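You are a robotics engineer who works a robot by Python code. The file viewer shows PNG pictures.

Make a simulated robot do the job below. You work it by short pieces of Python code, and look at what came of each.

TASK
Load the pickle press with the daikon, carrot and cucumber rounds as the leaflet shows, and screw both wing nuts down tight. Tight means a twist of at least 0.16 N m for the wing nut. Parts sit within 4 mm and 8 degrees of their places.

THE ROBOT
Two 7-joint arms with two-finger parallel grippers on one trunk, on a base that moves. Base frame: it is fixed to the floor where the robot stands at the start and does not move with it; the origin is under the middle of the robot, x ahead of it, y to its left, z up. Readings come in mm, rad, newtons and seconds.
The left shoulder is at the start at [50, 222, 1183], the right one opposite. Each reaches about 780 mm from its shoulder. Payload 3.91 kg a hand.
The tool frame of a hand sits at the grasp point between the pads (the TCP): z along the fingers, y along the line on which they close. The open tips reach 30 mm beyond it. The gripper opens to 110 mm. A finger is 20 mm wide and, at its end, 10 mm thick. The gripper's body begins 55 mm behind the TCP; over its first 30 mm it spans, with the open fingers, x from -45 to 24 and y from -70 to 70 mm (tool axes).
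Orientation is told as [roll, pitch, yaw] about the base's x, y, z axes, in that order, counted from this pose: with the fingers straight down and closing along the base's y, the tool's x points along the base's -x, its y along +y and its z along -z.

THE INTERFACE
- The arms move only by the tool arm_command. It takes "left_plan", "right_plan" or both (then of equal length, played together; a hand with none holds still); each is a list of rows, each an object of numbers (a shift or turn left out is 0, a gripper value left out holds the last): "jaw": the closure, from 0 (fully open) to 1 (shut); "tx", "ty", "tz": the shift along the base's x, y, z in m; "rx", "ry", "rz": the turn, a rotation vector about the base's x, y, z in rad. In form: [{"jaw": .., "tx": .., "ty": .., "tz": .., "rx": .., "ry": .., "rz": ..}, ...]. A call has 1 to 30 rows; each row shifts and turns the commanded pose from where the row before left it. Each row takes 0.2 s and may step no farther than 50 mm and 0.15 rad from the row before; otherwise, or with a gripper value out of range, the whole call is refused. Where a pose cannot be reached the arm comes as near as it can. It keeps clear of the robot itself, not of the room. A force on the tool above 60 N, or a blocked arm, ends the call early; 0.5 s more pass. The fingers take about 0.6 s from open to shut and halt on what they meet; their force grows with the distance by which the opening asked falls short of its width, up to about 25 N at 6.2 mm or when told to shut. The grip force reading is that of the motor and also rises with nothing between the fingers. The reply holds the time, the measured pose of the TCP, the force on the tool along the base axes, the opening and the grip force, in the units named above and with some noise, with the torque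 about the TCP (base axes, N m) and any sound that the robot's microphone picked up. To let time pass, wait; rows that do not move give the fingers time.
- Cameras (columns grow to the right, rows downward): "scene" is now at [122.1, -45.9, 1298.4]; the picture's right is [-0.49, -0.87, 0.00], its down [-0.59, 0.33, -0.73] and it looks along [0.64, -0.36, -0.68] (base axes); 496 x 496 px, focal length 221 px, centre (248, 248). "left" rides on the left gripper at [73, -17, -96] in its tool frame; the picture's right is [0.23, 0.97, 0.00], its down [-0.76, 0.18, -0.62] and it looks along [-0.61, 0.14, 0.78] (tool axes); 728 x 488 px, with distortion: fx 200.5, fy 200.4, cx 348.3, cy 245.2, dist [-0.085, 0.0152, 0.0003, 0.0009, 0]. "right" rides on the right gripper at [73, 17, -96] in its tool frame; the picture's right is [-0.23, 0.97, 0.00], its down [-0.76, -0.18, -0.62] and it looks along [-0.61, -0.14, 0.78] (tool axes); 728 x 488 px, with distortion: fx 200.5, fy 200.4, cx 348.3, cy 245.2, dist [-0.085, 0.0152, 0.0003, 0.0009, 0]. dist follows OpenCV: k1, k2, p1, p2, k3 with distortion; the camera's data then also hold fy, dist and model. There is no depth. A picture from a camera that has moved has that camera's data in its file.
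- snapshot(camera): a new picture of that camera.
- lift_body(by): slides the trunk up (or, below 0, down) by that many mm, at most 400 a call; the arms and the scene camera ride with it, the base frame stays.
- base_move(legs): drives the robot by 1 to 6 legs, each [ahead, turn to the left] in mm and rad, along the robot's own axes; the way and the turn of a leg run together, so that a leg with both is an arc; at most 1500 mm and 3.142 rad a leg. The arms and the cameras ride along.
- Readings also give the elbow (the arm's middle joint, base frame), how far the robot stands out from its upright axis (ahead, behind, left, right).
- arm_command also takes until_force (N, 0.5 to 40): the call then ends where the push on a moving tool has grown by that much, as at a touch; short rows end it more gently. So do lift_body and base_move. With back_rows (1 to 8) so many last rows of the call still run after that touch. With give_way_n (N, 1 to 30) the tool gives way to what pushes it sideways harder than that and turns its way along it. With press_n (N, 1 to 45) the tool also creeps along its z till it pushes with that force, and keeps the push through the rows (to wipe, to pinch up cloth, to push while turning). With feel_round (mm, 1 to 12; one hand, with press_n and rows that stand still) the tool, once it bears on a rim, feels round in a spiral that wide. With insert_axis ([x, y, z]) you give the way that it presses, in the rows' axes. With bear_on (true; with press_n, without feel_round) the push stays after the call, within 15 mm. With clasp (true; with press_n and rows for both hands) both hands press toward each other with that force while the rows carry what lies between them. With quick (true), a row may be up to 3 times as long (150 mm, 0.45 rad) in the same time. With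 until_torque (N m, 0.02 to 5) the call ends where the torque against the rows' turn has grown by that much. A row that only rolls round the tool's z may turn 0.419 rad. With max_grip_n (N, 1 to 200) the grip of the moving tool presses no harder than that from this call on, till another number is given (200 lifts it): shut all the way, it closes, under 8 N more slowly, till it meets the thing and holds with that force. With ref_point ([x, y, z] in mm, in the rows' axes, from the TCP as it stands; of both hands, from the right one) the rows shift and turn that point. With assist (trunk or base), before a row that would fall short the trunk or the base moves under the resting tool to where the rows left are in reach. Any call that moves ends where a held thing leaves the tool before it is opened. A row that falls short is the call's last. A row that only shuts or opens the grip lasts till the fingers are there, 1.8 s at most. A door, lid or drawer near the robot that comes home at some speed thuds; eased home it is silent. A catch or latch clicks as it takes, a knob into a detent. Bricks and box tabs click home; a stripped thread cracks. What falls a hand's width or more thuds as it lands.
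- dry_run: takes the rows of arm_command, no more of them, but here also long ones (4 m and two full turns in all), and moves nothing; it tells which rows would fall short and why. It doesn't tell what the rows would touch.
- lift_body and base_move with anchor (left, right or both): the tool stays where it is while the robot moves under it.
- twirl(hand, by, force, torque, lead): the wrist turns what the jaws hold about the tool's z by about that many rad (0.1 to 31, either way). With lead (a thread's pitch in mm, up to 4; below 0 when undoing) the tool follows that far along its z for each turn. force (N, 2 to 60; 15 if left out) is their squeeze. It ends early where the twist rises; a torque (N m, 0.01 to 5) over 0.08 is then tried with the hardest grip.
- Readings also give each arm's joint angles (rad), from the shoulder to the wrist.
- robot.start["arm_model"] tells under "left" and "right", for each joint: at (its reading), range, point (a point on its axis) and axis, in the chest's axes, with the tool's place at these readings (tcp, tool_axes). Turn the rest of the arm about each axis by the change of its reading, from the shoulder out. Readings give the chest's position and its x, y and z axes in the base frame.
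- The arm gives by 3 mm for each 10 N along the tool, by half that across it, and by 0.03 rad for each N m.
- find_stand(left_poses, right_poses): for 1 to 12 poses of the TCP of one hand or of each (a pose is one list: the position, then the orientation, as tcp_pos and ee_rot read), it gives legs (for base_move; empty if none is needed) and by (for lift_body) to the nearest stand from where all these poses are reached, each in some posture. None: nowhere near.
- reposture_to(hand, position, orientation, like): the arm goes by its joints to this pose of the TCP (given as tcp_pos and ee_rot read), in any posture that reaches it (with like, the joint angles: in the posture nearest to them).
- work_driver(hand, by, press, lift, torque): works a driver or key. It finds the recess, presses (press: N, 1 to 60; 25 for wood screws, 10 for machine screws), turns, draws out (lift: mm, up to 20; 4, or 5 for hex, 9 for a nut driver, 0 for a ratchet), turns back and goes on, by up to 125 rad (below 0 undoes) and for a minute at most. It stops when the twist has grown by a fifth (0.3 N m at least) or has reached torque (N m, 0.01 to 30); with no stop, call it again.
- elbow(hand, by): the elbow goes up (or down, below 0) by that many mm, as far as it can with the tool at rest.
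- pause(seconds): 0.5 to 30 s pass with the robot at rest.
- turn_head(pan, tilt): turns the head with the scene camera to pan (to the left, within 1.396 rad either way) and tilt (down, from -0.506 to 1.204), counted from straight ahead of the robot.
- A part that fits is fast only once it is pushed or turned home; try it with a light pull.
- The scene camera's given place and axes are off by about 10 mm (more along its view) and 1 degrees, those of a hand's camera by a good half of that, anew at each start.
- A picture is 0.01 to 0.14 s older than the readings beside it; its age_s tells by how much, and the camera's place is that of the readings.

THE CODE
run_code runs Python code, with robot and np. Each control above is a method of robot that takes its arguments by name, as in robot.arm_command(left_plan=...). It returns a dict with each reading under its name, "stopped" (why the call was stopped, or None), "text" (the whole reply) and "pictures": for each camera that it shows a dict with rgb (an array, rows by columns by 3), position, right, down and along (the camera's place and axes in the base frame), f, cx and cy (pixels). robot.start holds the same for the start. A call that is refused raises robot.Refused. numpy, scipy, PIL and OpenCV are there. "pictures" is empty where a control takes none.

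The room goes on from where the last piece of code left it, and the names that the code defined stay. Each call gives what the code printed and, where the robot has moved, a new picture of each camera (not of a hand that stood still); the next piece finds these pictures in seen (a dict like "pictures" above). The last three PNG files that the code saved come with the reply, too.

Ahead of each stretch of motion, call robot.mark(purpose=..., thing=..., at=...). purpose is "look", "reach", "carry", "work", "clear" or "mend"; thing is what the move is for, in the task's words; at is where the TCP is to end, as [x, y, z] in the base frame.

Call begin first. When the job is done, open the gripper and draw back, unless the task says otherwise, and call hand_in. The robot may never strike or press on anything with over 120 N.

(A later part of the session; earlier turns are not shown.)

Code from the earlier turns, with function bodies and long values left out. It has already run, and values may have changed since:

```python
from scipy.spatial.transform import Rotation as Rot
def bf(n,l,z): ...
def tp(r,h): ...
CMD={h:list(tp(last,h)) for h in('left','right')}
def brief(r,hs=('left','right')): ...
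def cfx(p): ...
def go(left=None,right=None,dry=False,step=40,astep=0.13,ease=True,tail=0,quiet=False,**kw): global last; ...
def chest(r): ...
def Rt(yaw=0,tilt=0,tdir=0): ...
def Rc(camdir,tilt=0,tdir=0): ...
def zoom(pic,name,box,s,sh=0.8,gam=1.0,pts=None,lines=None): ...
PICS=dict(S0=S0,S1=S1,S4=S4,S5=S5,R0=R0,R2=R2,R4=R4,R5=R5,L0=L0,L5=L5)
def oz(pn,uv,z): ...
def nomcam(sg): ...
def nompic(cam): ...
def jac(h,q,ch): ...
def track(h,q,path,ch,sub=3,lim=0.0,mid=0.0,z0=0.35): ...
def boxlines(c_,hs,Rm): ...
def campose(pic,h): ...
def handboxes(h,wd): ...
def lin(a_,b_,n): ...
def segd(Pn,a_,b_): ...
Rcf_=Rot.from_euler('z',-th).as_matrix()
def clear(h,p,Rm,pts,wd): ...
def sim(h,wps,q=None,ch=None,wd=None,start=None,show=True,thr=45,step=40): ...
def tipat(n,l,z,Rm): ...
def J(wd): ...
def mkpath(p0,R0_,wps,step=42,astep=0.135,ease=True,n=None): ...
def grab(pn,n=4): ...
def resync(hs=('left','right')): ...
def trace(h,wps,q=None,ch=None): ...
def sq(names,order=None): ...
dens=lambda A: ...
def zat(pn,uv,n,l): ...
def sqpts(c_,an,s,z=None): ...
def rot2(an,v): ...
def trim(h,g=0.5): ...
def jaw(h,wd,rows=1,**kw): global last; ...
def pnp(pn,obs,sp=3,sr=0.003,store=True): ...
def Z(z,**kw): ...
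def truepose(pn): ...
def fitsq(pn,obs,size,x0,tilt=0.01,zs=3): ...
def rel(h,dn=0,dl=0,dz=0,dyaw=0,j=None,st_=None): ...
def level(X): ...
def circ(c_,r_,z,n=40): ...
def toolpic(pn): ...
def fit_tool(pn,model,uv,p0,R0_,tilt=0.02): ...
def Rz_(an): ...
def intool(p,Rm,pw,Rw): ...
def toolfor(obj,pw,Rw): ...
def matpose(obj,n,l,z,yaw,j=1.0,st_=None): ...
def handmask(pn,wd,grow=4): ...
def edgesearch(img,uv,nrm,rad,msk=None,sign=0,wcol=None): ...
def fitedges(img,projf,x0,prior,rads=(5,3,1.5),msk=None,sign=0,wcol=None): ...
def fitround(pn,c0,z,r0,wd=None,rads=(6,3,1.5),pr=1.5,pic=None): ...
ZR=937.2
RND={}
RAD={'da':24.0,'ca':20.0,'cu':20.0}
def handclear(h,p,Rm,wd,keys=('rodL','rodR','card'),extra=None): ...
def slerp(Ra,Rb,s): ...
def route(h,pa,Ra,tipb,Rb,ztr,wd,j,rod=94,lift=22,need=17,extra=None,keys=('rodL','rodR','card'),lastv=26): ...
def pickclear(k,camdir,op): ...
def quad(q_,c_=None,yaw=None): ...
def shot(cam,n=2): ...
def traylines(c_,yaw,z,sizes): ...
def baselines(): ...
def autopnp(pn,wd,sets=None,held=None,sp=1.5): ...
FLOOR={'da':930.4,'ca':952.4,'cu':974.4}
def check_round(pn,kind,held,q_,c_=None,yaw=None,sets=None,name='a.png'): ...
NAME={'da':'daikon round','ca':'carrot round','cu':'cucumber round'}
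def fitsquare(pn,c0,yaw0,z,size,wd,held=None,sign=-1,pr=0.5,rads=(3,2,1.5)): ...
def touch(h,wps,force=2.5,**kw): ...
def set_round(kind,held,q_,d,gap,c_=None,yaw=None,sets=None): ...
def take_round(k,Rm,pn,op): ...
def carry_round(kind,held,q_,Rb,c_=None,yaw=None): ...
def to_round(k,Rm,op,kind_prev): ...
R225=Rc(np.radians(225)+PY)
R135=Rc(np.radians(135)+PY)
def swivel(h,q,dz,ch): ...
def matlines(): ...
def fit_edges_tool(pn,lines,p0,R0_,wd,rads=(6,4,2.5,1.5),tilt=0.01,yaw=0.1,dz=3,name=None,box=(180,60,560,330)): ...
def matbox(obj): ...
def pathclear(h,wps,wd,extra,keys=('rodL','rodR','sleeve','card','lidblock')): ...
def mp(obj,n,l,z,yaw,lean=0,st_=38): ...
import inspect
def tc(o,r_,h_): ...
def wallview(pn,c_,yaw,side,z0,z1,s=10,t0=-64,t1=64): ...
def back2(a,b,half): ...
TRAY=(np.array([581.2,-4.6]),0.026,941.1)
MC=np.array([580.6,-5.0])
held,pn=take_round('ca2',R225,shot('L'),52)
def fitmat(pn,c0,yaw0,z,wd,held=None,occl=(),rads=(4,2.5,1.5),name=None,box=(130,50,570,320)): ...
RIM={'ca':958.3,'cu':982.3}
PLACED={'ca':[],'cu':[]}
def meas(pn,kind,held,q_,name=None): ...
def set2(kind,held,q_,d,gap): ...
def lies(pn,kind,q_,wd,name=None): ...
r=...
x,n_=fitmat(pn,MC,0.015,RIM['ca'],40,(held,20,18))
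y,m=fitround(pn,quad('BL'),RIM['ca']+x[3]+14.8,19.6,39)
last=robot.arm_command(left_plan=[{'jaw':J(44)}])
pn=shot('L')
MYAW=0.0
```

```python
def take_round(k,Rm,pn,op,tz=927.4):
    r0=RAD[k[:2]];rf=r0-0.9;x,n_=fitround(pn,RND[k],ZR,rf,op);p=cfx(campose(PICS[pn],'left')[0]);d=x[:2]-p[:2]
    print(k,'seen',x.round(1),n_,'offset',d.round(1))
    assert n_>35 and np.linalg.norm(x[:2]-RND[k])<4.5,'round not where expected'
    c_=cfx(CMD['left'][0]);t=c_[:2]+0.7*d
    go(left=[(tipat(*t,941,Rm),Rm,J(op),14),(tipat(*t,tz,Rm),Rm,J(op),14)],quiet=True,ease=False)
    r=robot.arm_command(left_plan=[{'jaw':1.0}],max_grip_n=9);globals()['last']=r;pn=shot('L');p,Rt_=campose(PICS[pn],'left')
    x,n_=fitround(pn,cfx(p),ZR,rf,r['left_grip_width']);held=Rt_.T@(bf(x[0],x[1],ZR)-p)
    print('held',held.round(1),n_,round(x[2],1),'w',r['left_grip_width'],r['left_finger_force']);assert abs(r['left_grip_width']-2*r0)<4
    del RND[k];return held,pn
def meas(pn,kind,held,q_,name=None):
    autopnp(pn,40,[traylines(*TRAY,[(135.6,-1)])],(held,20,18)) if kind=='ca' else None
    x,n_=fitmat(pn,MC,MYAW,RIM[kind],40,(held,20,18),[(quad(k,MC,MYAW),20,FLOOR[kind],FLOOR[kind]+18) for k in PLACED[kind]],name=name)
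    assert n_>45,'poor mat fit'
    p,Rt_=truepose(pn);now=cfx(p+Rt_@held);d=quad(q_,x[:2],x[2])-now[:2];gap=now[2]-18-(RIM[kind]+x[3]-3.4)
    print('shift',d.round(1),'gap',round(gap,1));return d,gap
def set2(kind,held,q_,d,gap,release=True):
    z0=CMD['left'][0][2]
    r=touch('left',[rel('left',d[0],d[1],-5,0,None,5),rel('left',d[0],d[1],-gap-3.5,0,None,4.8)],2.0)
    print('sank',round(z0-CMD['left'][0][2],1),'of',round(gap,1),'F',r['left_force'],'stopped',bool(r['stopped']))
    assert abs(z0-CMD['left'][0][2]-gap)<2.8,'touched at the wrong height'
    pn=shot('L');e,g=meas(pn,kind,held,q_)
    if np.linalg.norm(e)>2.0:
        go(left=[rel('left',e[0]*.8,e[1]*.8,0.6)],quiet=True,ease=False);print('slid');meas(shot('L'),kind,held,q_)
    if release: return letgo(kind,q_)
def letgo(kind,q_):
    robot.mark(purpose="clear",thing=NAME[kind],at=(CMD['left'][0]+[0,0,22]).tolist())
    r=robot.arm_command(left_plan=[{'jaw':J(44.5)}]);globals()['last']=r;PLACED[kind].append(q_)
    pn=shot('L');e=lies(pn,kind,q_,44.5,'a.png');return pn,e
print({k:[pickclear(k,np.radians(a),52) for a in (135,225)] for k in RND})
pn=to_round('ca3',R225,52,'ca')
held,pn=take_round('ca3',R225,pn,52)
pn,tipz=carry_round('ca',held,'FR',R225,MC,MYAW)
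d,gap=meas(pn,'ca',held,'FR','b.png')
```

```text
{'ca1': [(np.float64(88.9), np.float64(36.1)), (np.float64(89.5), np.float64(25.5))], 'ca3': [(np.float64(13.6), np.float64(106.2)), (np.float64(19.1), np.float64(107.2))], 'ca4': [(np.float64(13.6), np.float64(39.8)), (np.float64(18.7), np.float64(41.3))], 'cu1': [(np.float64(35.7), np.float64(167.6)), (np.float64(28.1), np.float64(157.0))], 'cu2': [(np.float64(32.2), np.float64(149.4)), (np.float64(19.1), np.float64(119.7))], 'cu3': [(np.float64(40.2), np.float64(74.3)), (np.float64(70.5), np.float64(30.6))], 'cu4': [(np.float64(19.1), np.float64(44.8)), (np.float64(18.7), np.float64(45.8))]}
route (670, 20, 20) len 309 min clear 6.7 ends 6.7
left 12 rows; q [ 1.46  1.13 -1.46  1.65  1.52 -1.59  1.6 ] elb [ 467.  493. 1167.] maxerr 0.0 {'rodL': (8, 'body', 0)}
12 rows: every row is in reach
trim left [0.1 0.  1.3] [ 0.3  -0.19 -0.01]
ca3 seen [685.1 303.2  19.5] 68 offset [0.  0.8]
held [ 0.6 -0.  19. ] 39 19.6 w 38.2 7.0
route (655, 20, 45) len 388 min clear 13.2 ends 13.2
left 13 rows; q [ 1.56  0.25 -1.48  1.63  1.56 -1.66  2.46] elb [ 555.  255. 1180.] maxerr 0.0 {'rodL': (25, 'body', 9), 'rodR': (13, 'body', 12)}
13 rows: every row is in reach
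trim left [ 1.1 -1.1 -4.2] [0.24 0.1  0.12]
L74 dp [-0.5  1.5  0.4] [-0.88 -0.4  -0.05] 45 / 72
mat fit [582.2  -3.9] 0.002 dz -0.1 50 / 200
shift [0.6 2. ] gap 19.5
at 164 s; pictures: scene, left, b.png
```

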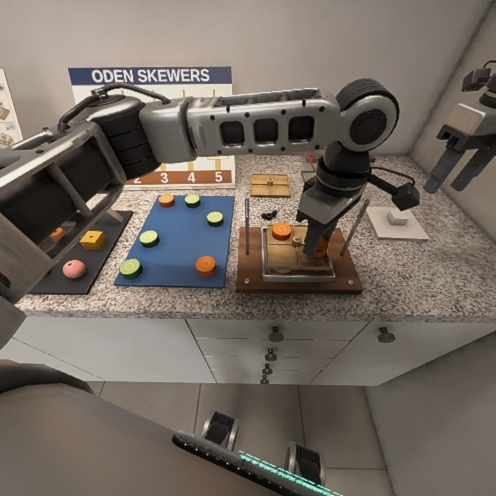

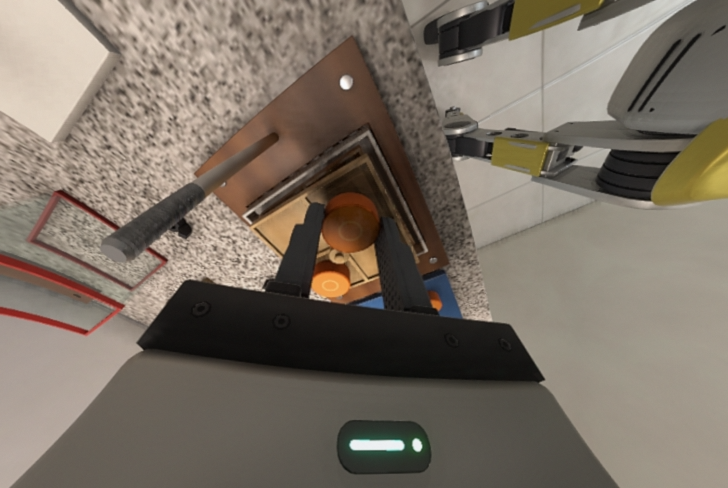

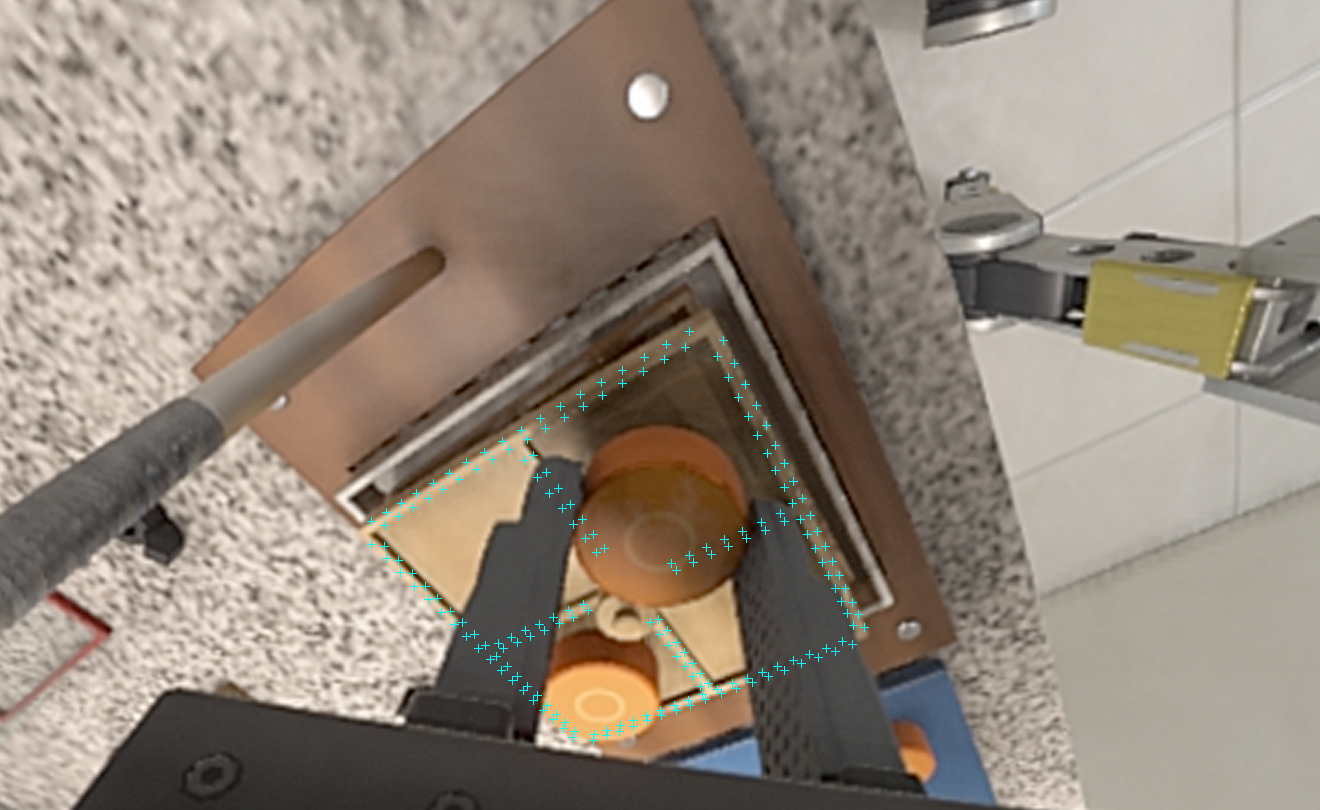

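```python
pr,e=set2('ca',held,'FR',d*0.6,gap+1)
```

```text
sank 20.5 of 20.5 F [1.0, 1.2, 1.3] stopped True
L75 dp [ 1.   0.2 -2.1] [-0.01  0.   -0.05] 43 / 72
mat fit [582.1  -4.2] 0.0 dz -0.2 55 / 200
shift [-0.7 -0.4] gap -0.3
mat fit [581.1  -4.3] 0.001 dz 1.9 55 / 200
FR lies off by [-0.9  1.3] r 20.3 28
at 167 s; pictures: scene, left, a.png
```

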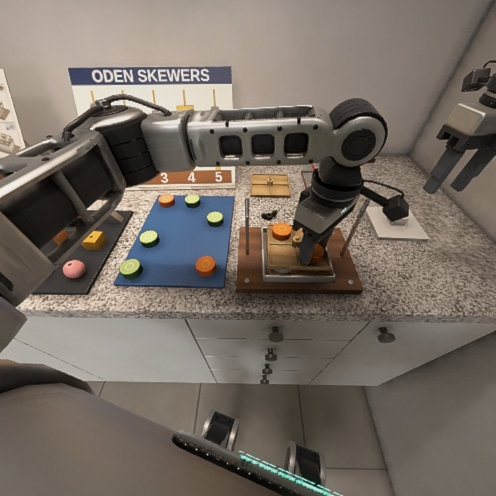

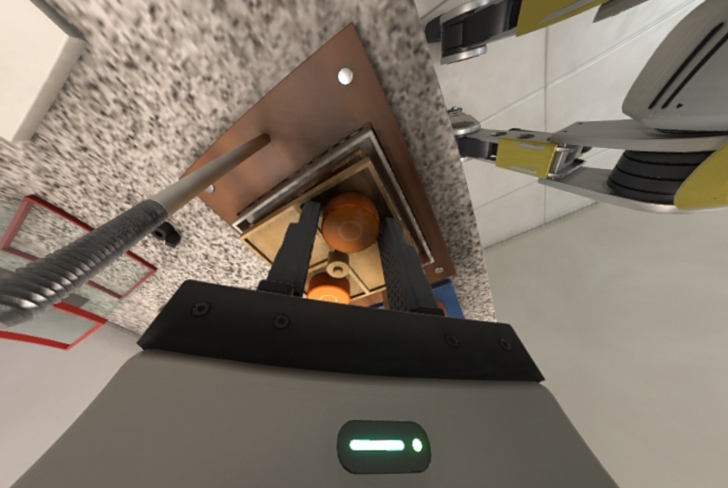

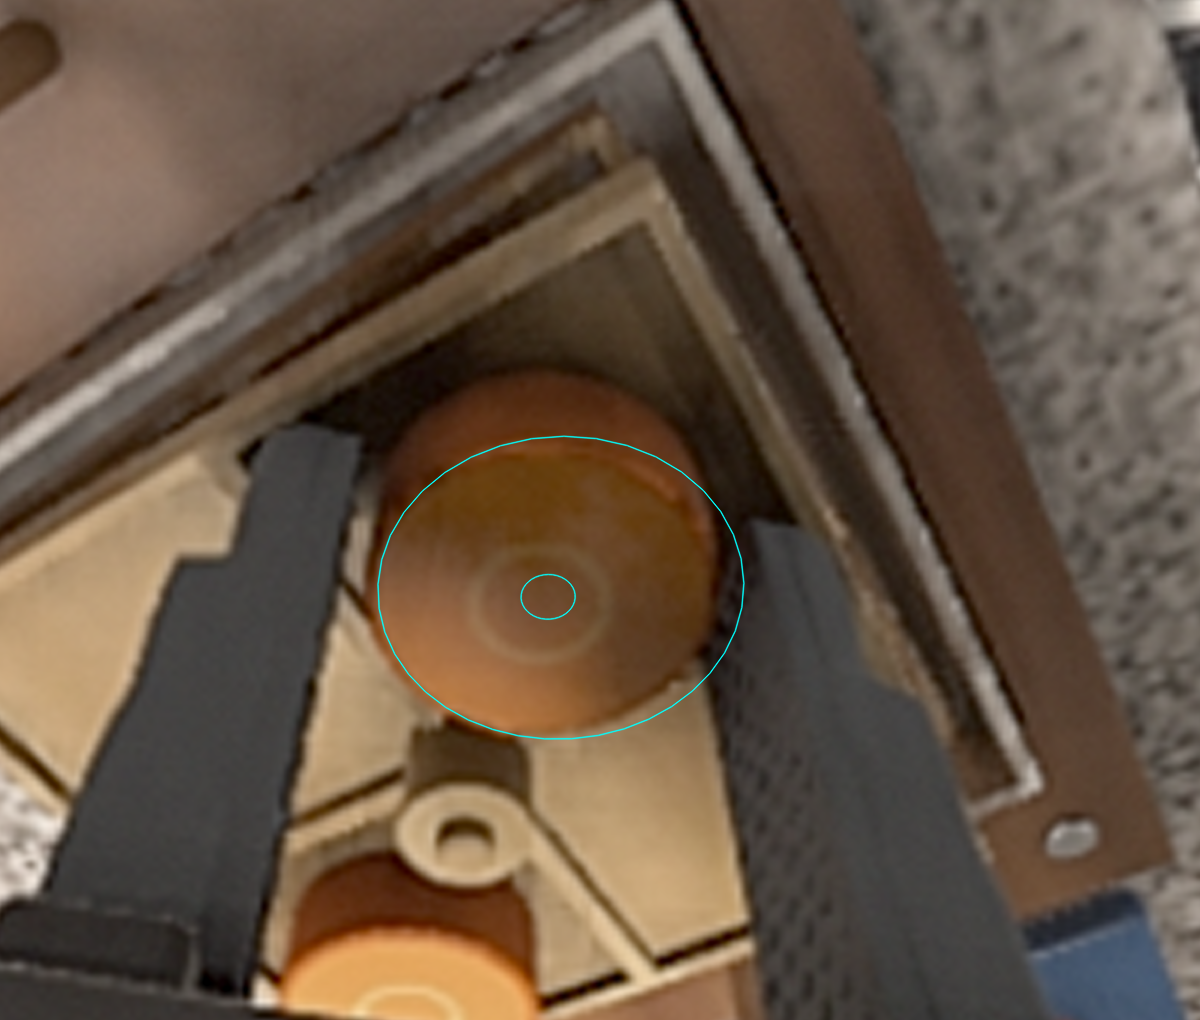

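```python
MC=np.array([581.4,-4.6])
pn=to_round('ca4',R135,52,'ca')
held,pn=take_round('ca4',R135,pn,52)
pn,tipz=carry_round('ca',held,'BR',R135,MC,MYAW)
d,gap=meas(pn,'ca',held,'BR','b.png')
```

```text
route (670, 20, 20) len 419 min clear 13.1 ends 13.1
left 17 rows; q [ 1.48  0.96 -1.45  1.26  1.51 -1.59 -0.2 ] elb [ 499.  454. 1167.] maxerr 0.0 {'rodL': (26, 'body', 4), 'rodR': (13, 'body', 0)}
17 rows: every row is in reach
trim left [ 1.6 -2.6 -0.5] [0.   0.2  0.35]
ca4 seen [754.4 319.   19.3] 64 offset [-1.   2.9]
held [-0.7 -0.2 22.1] 37 19.9 w 37.6 6.8
route None len 381 min clear 12.0 ends 12.0
left 13 rows; q [ 1.58  0.24 -1.49  1.42  1.56 -1.66  0.69] elb [ 556.  250. 1184.] maxerr 0.0 {'rodR': (12, 'body', 12)}
13 rows: every row is in reach
trim left [2.4 0.6 2.2] [ 0.16  0.19 -0.16]
L79 dp [-0.4  0.9 -0.8] [0.01 0.03 0.05] 43 / 72
mat fit [581.7  -4.8] 0.002 dz -0.6 120 / 200
shift [-1.7 -1.5] gap 25.1
at 176 s; pictures: scene, left, b.png
```

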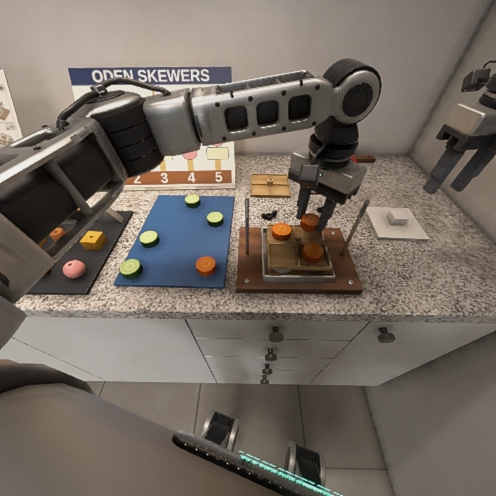

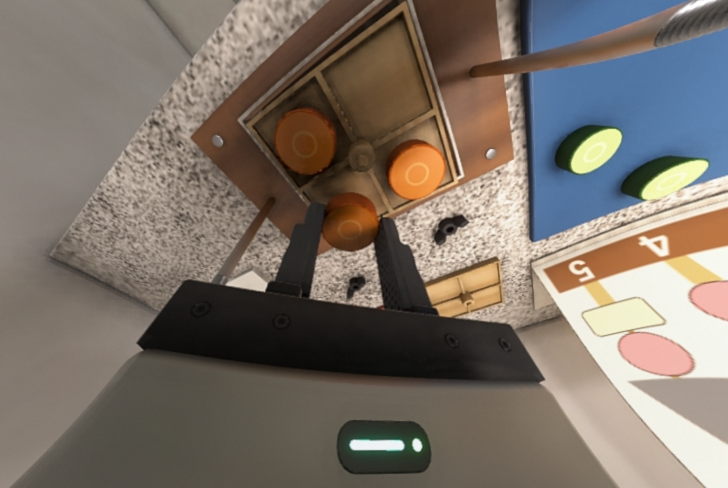

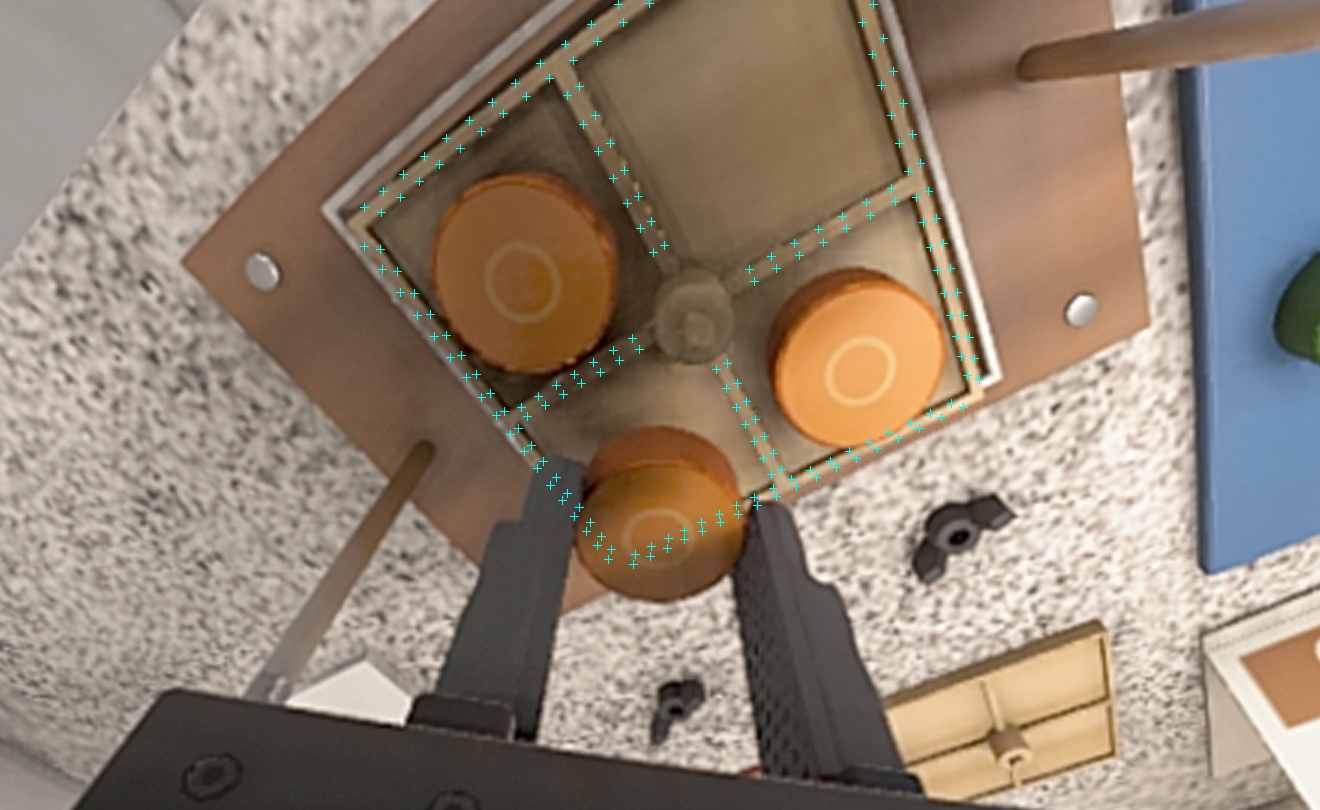

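```python
print([ (k,(fitround(pn,quad(k,MC,0.002),957.7+14.6,19.6,40)[0][:2]-quad(k,np.array([581.7,-4.8]),0.002)).round(1)) for k in('BL','FR')])
pr,e=set2('ca',held,'BR',d*0.6,gap-0.5)
assert np.linalg.norm(e)<2.6
pn=to_round('ca1',R135,52,'ca')
held,pn=take_round('ca1',R135,pn,52)
pn,tipz=carry_round('ca',held,'FL',R135,MC,MYAW)
d,gap=meas(pn,'ca',held,'FL','b.png')
```

```text
[('BL', array([-0.4,  0.4])), ('FR', array([1.1, 1.6]))]
sank 23.1 of 24.6 F [0.5, -1.1, 1.4] stopped True
L80 dp [ 0.7 -0.2 -1.7] [ 0.02 -0.02 -0.08] 37 / 72
mat fit [581.7  -5. ] 0.002 dz 0.1 95 / 200
shift [-0.6  0.3] gap -1.0
mat fit [581.1  -4.8] 0.003 dz 1.8 92 / 200
BR lies off by [-0.5  0.3] r 19.2 31
route (485, 20, 20) len 1578 min clear 9.3 ends 9.3
left 11 rows; q [ 1.44  0.99 -1.47  2.2   1.51 -1.6   0.71] elb [ 492.  461. 1164.] maxerr 0.0 {'rodL': (25, 'body', 5), 'rodR': (10, 'body', 0)}
11 rows: every row is in reach
trim left [-1.5  1.1 -0.7] [ 0.14  0.21 -0.14]
ca1 seen [539.8 175.8  19.2] 57 offset [ 0.8 -1.4]
held [ 0.6 -0.2 19.6] 33 19.5 w 38.3 7.5
route (485, 20, 20) len 209 min clear 9.3 ends 9.3
left 9 rows; q [ 1.54  0.44 -1.47  1.82  1.56 -1.66  0.89] elb [ 555.  311. 1181.] maxerr 0.0 {'rodL': (9, 'body', 8)}
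9 rows: every row is in reach
trim left [ 0.8  2.5 -2.3] [ 0.18 -0.11 -0.22]
L84 dp [ 2.2 -0.3 -3.6] [-0.01  0.01 -0.05] 41 / 72
mat fit [582.3  -5. ] 0.001 dz -1.3 49 / 200
shift [-1.4 -2.4] gap 19.1
at 186 s; pictures: scene, left, a.png, b.png
```

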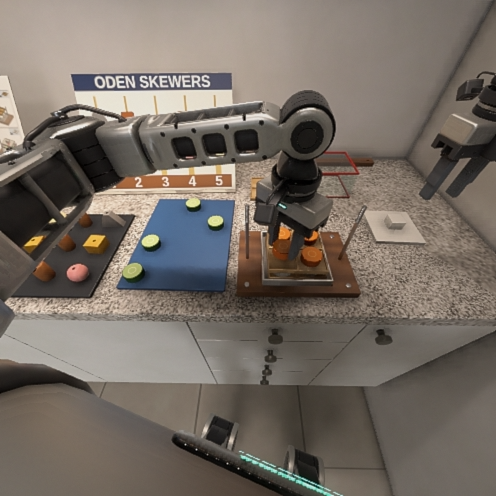

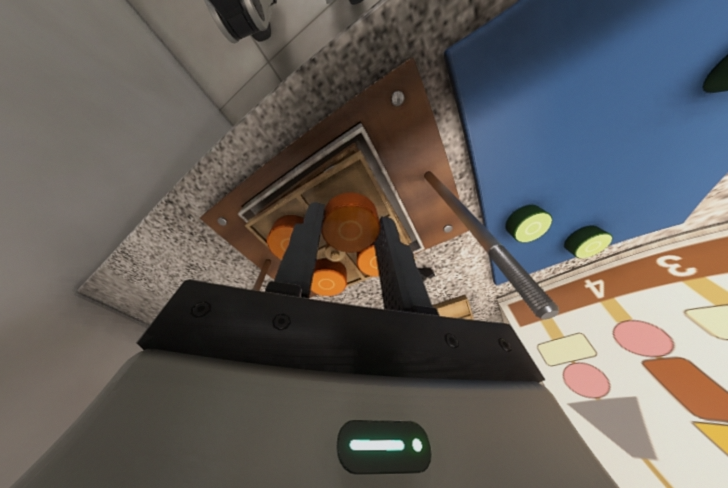

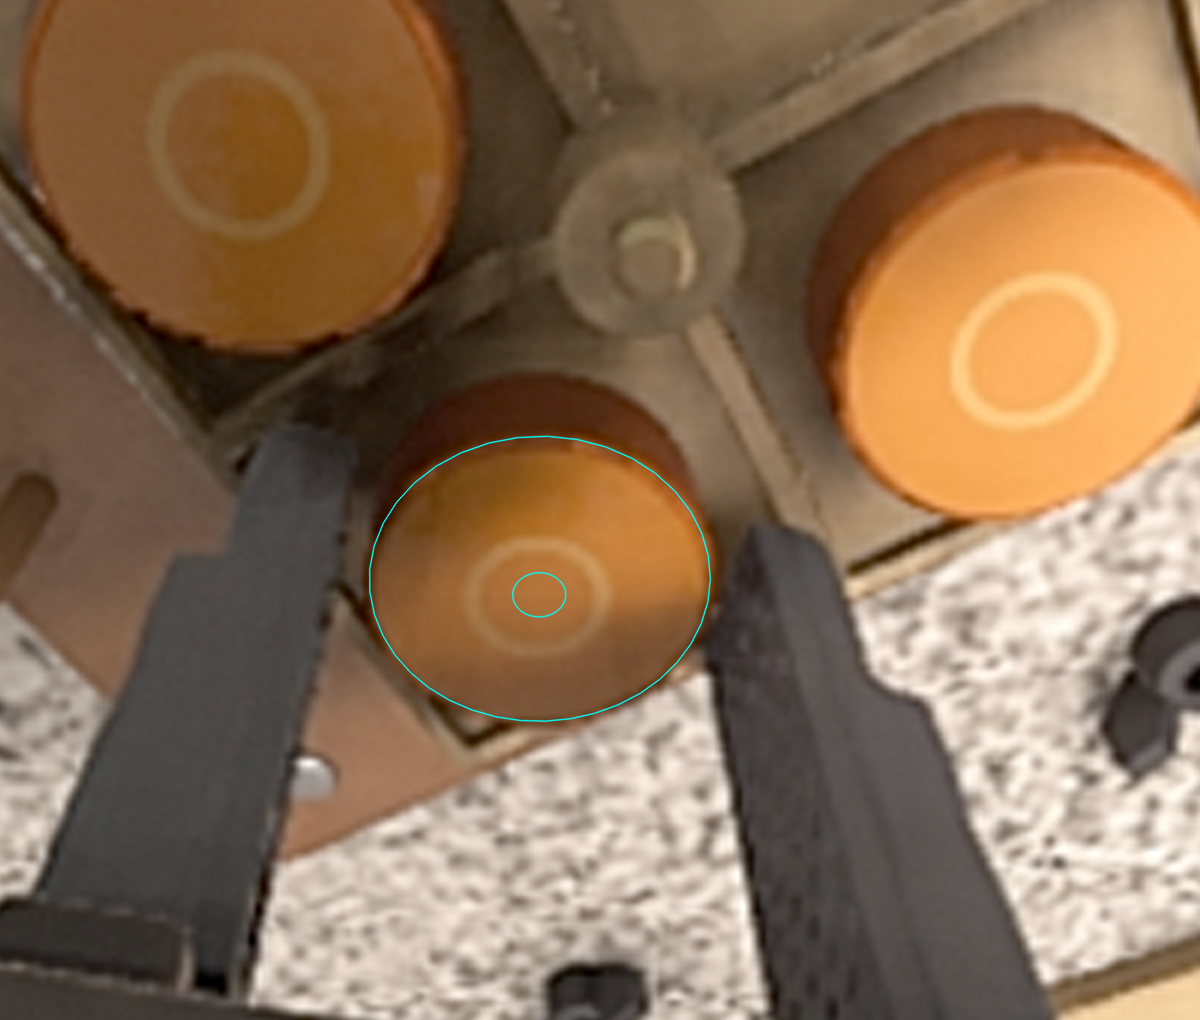

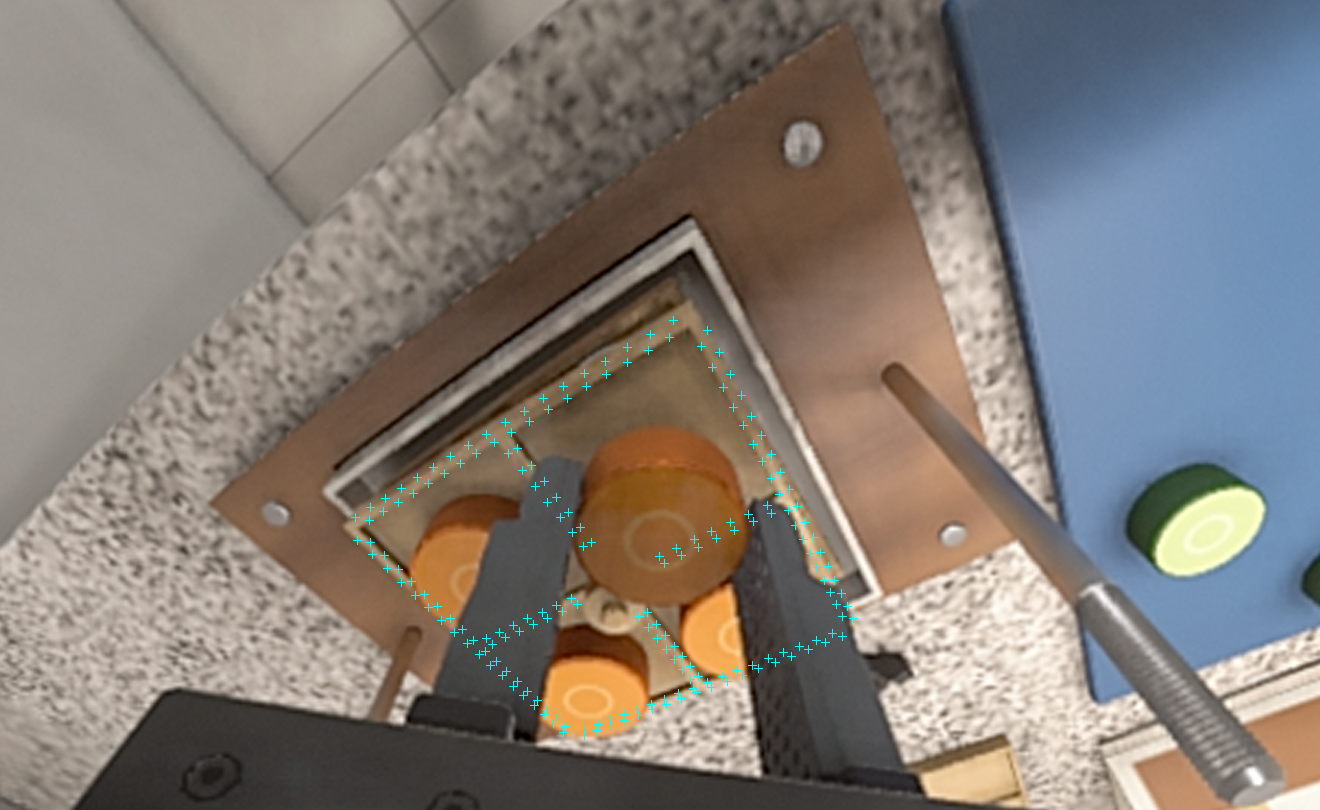

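```python
pr,e=set2('ca',held,'FL',d*0.6,gap+1.5)
brief(last,['left','right'])
print(chest(last) if False else cfx(np.array(last['chest position'])),last['trunk travel left (down, up)'] if 'trunk travel left (down, up)' in last else '')
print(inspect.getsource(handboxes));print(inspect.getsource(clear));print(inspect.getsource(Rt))
```

```text
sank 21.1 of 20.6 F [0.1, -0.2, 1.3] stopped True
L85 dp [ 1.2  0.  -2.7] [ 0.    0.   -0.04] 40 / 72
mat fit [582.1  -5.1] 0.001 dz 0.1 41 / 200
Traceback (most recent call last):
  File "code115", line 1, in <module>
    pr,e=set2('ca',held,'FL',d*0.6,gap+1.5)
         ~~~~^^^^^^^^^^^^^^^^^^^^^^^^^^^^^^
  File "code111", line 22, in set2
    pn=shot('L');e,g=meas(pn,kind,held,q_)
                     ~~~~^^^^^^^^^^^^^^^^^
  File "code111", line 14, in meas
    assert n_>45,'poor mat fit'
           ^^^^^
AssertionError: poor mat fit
at 188 s; pictures: scene, left
```

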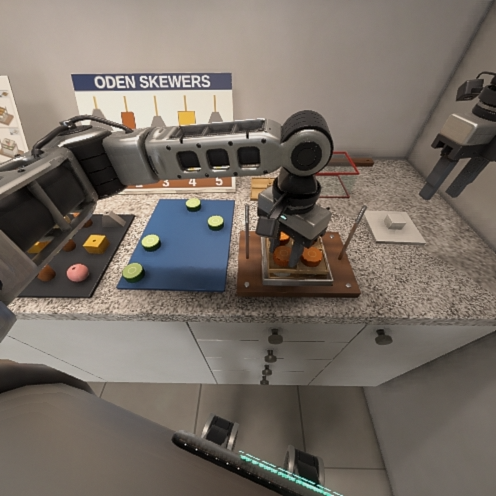

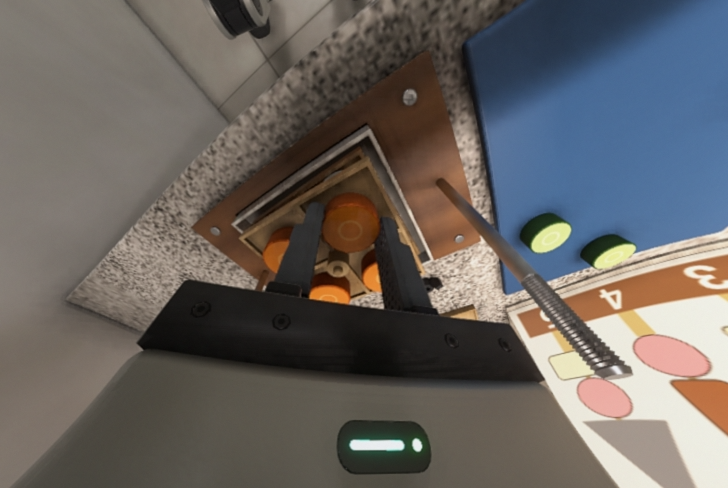

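```python
p,Rt_=truepose('L85');e=cfx(p+Rt_@held)[:2]-quad('FL',np.array([582.1,-5.1]),0.001);print(e)
if np.linalg.norm(e)<2.2: pr,e=letgo('ca','FL')
brief(last,['left','right'])
```

```text
[ 0.66 -1.02]
mat fit [581.1  -5.1] 0.002 dz 2.8 35 / 200
FL lies off by [ 0.1 -0.6] r 19.4 32
left cf [554.9  22.9 993.7] rpy [0.004, 0.0, -0.76] F [0.2, 0.7, -0.6] T [-0.01, -0.03, -0.02] w 44.2 gf 0.0 q [1.414, 0.433, -1.422, 1.817, 1.447, -1.686, 0.873] elb [ 554.  309. 1150.]
right cf [ 630.5 -255.5 1090.4] rpy [0.0, 0.004, 3.338] F [0.4, 0.4, 0.1] T [-0.02, -0.01, -0.01] w 44.7 gf 0.0 q [1.836, 0.52, -1.738, 1.183, -1.346, 1.623, 0.187] elb [ 356. -345. 1260.]
t 188.5 chestz 1193.3 stopped None ["left joints allow a turn about the tool's z of: [3.84, -2.094]", 'stops so far: 1']
at 189 s; pictures: scene, left, a.png
```

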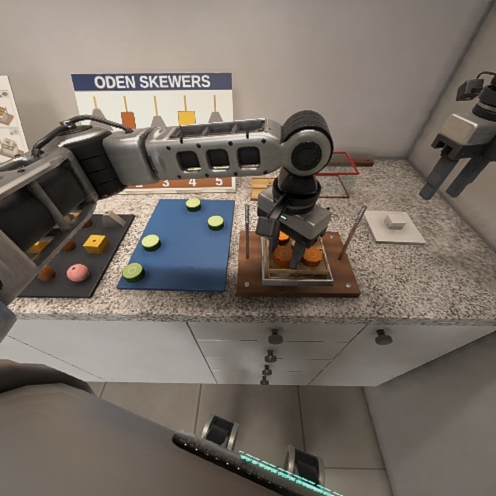

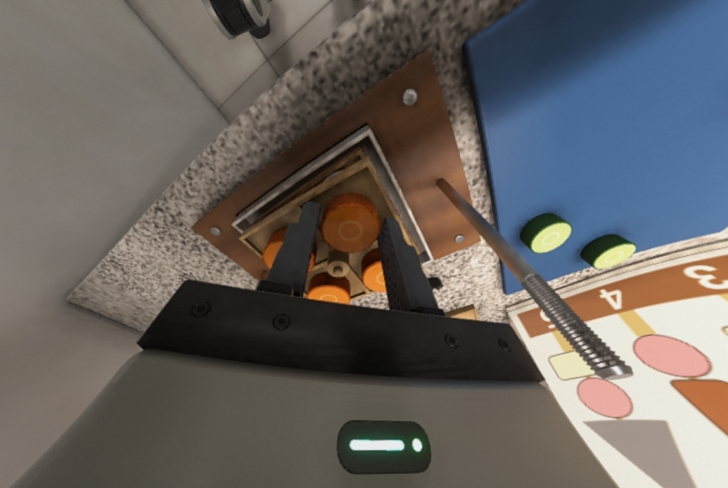

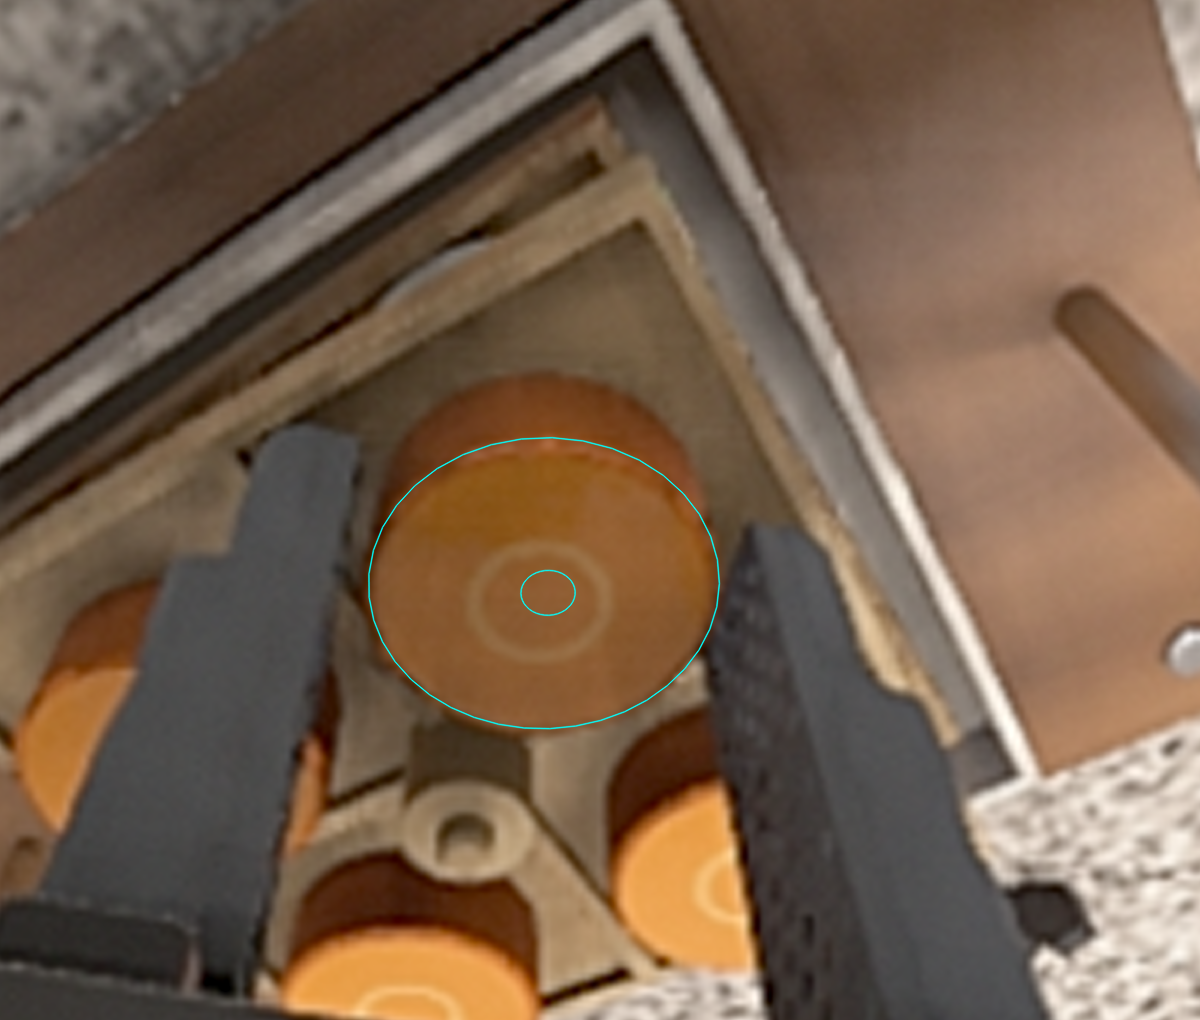

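```python
MA=np.array([866,37.8]);MAY=0.009
def hubgrasp(c_,cd,tl,tz=923.2,back=0):
    Rm=Rc(cd,tl,cd);u=np.array([np.cos(cd),np.sin(cd)]);t=c_+u*(927.5-tz)*np.tan(tl)
    return tipat(*t,tz,Rm)-back*Rm[:,2],Rm
ql=np.array(last['left_joint angles']);ch=chest(last)
for cd in(-0.45,-0.3,-0.15):
  for tl in(0.45,0.52,0.6):
    p,Rm=hubgrasp(MA,cd,tl);obj=intool(p,Rm,bf(*MA,917.5),Rz_(MAY))
    pp,Rp_=mp(obj,581.5,-4.8,982.3,0.01)[:2]
    w=[(CMD['left'][0]+[0,0,40],CMD['left'][1],J(44.5)),(bf(680,10,1040),slerp(CMD['left'][1],Rm,.5),J(40)),(p+[0,0,35],Rm,J(40)),(p,Rm,J(40))]
    print(cd,tl,'pick',round(handclear('left',p,Rm,40,('card','sleeve')),1),'place',round(handclear('left',pp,Rp_,30),1),end=' ');sim('left',w,thr=28)
```

```text
-0.45 0.45 pick 45.4 place 25.9 left 25 rows; q [ 1.43  0.24 -1.55  0.69  1.36 -1.03 -2.83] elb [ 553.  252. 1154.] maxerr 0.0 {'rodL': (10, 'body', 0)}
-0.45 0.52 pick 45.4 place 25.9 left 25 rows; q [ 1.44  0.31 -1.59  0.82  1.32 -0.95 -2.73] elb [ 554.  272. 1154.] maxerr 0.0 {'rodL': (10, 'body', 0)}
-0.45 0.6 pick 45.4 place 25.9 left 25 rows; q [ 1.45  0.37 -1.66  0.94  1.26 -0.85 -2.61] elb [ 554.  290. 1156.] maxerr 0.0 {'rodL': (10, 'body', 0)}
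-0.3 0.45 pick 51.0 place 31.8 left 23 rows; q [ 1.44  0.22 -1.58  0.69  1.3  -1.05 -2.63] elb [ 552.  244. 1156.] maxerr 0.0 {'rodL': (11, 'body', 0)}
-0.3 0.52 pick 51.2 place 31.8 left 24 rows; q [ 1.45  0.28 -1.63  0.82  1.25 -0.98 -2.51] elb [ 554.  263. 1157.] maxerr 0.0 {'rodL': (10, 'body', 0)}
-0.3 0.6 pick 51.5 place 31.8 left 24 rows; q [ 1.47  0.33 -1.71  0.94  1.19 -0.9  -2.38] elb [ 555.  279. 1161.] maxerr 0.0 {'rodL': (10, 'body', 0)}
-0.15 0.45 pick 54.5 place 36.1 left 22 rows; q [ 1.46  0.18 -1.61  0.66  1.27 -1.08 -2.45] elb [ 551.  232. 1158.] maxerr 0.0 {'rodL': (11, 'body', 0)}
-0.15 0.52 pick 55.8 place 36.2 left 22 rows; q [ 1.47  0.24 -1.68  0.79  1.22 -1.02 -2.33] elb [ 554.  250. 1161.] maxerr 0.0 {'rodL': (11, 'body', 0)}
-0.15 0.6 pick 57.2 place 36.6 left 23 rows; q [ 1.48  0.28 -1.75  0.91  1.14 -0.95 -2.19] elb [ 555.  264. 1165.] maxerr 0.0 {'rodL': (10, 'body', 0)}
at 189 s; pictures: none, as the robot has not moved
```

```python
cd,tl=-0.15,0.47
pg,Rg=hubgrasp(MA,cd,tl);R0_=CMD['left'][1];t0=cfx(CMD['left'][0]+30*R0_[:,2])
def Rmid(s): return Rc(np.radians(135)*(1-s)+cd*s,tl*s**1.5,cd)
w=[(tipat(t0[0],t0[1],t0[2]+24,R0_),R0_,None,22),(tipat(566,12,1008,Rmid(.06)),Rmid(.06),J(44.5)),(tipat(630,2,1020,Rmid(.3)),Rmid(.3),J(40)),(tipat(710,12,1015,Rmid(.58)),Rmid(.58),J(38)),(tipat(790,30,995,Rmid(.84)),Rmid(.84),J(36)),(pg-32*Rg[:,2],Rg,J(36))]
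sim('left',w,thr=45);print(pathclear('left',w,44,None));d=go(left=w,dry=True,astep=0.145)
d2=go(left=w+[(pg,Rg,J(36))],dry=True,astep=0.145)
```

```text
left 22 rows; q [ 1.48  0.28 -1.56  0.88  1.18 -1.16 -2.34] elb [ 555.  262. 1168.] maxerr 0.0 {'rodL': (9, 'body', 0)}
9.2
20 rows: every row is in reach
21 rows: every row is in reach
at 189 s; pictures: scene
```

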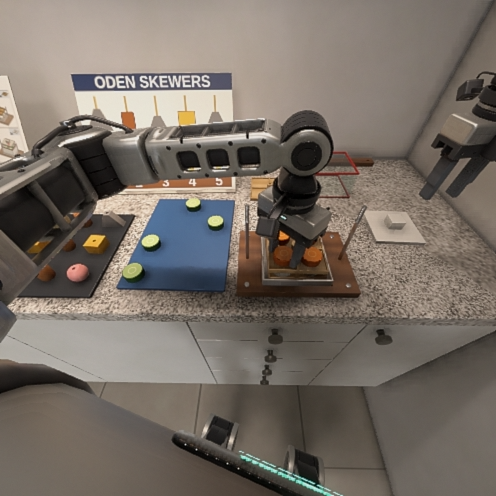

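```python
robot.mark(purpose='reach',thing='third mat',at=pg.tolist())
r=go(left=w,astep=0.145);trim('left',0.3);pn=shot('L')
x,n_=fitmat(pn,MA,MAY,917.6,36,rads=(8,5,2.5,1.5),name='a.png',box=(180,60,560,330))
p,Rt_=campose(PICS[pn],'left');print(cfx(p),cfx(pg-32*Rg[:,2]),Rot.from_matrix(Rcf_@Rt_@Rg.T@Rcf_.T).as_rotvec())
```

```text
left cf [842.4  39.9 977.6] rpy [0.0, 0.466, 2.991] F [-0.4, 0.7, -0.3] T [-0.02, 0.02, 0.02] w 35.7 gf 0.1 q [1.489, 0.262, -1.546, 0.852, 1.189, -1.173, -2.363] elb [ 556.  257. 1165.]
t 193.0 chestz 1185.7 stopped None ["left joints allow a turn about the tool's z of: [0.698, -5.585]", 'stops so far: 1']
trim left [ 1.6 -1.6 -0.6] [ 0.02  0.19 -0.1 ]
mat fit [864.3  38.7] -0.0 dz 2.4 124 / 200
[841.53  40.24 978.24] [840.4   41.67 978.48] [ 0.  0. -0.]
at 193 s; pictures: scene, left, a.png
```

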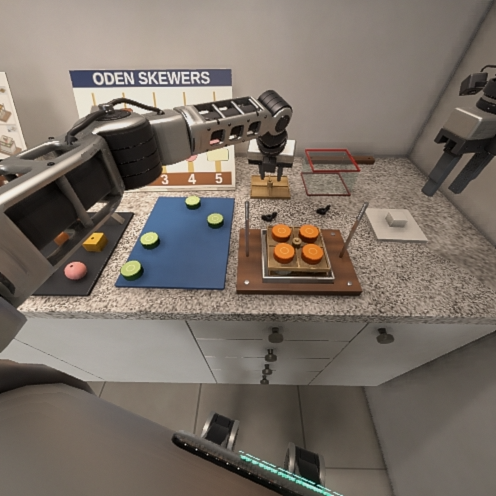

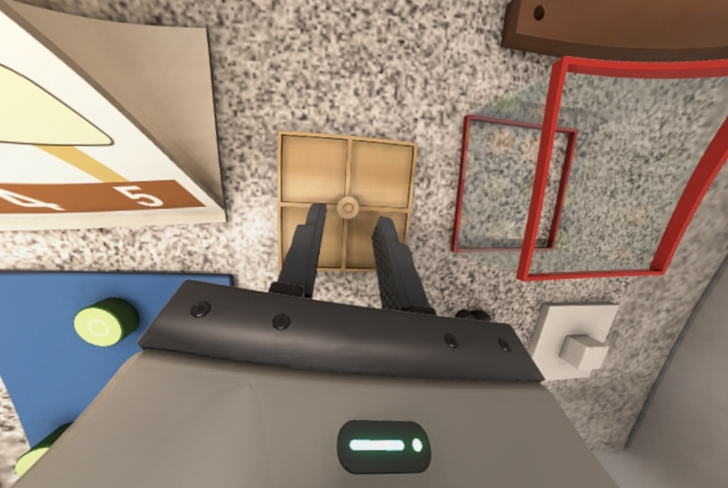

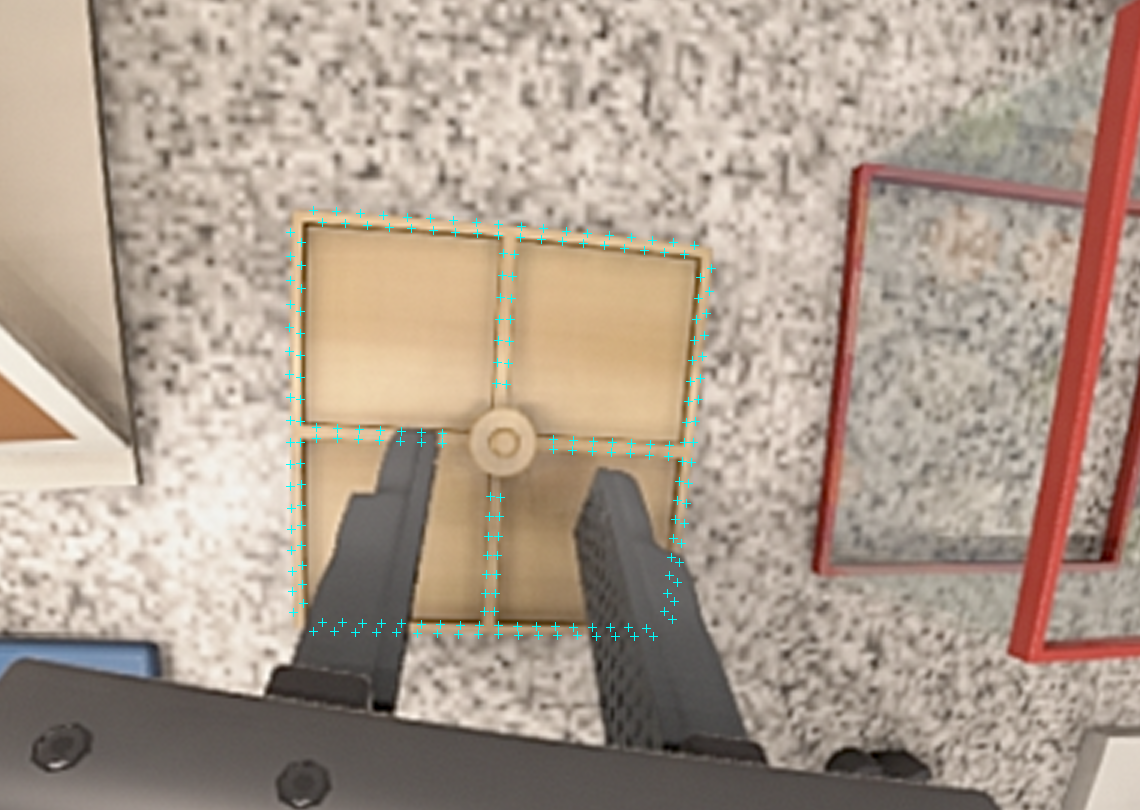

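```python
MA=x[:2].copy();pg,Rg=hubgrasp(MA,cd,tl,923.2);pg=pg+[0,0,2.0]
dlt=pg-p;print(cfx(dlt))
c0=CMD['left'][0];tgt=pg+0.6*((c0-p))
r=touch('left',[(tgt-14*Rg[:,2],CMD['left'][1],J(32),9),(tgt,CMD['left'][1],J(32),5)],3);print(r['stopped'],r['left_force'],cfx(tp(r,'left')[0]),cfx(pg))
pn=shot('L');x,n_=fitmat(pn,MA,0,920,32,name='a.png',box=(180,60,560,330));p,Rt_=campose(PICS[pn],'left')
print('hub in tool',intool(p,Rt_,bf(*x[:2],920+x[3]+7),Rz_(x[2]))[0])
```

```text
[ 11.54   0.18 -26.29]
None [0.2, 0.8, 0.8] [852.59  40.46 950.8 ] [853.07  40.42 951.95]
mat fit [864.2  41.1] 0.002 dz -0.8 107 / 200
hub in tool [ 0.3  -0.45 28.89]
at 195 s; pictures: scene, left, a.png
```

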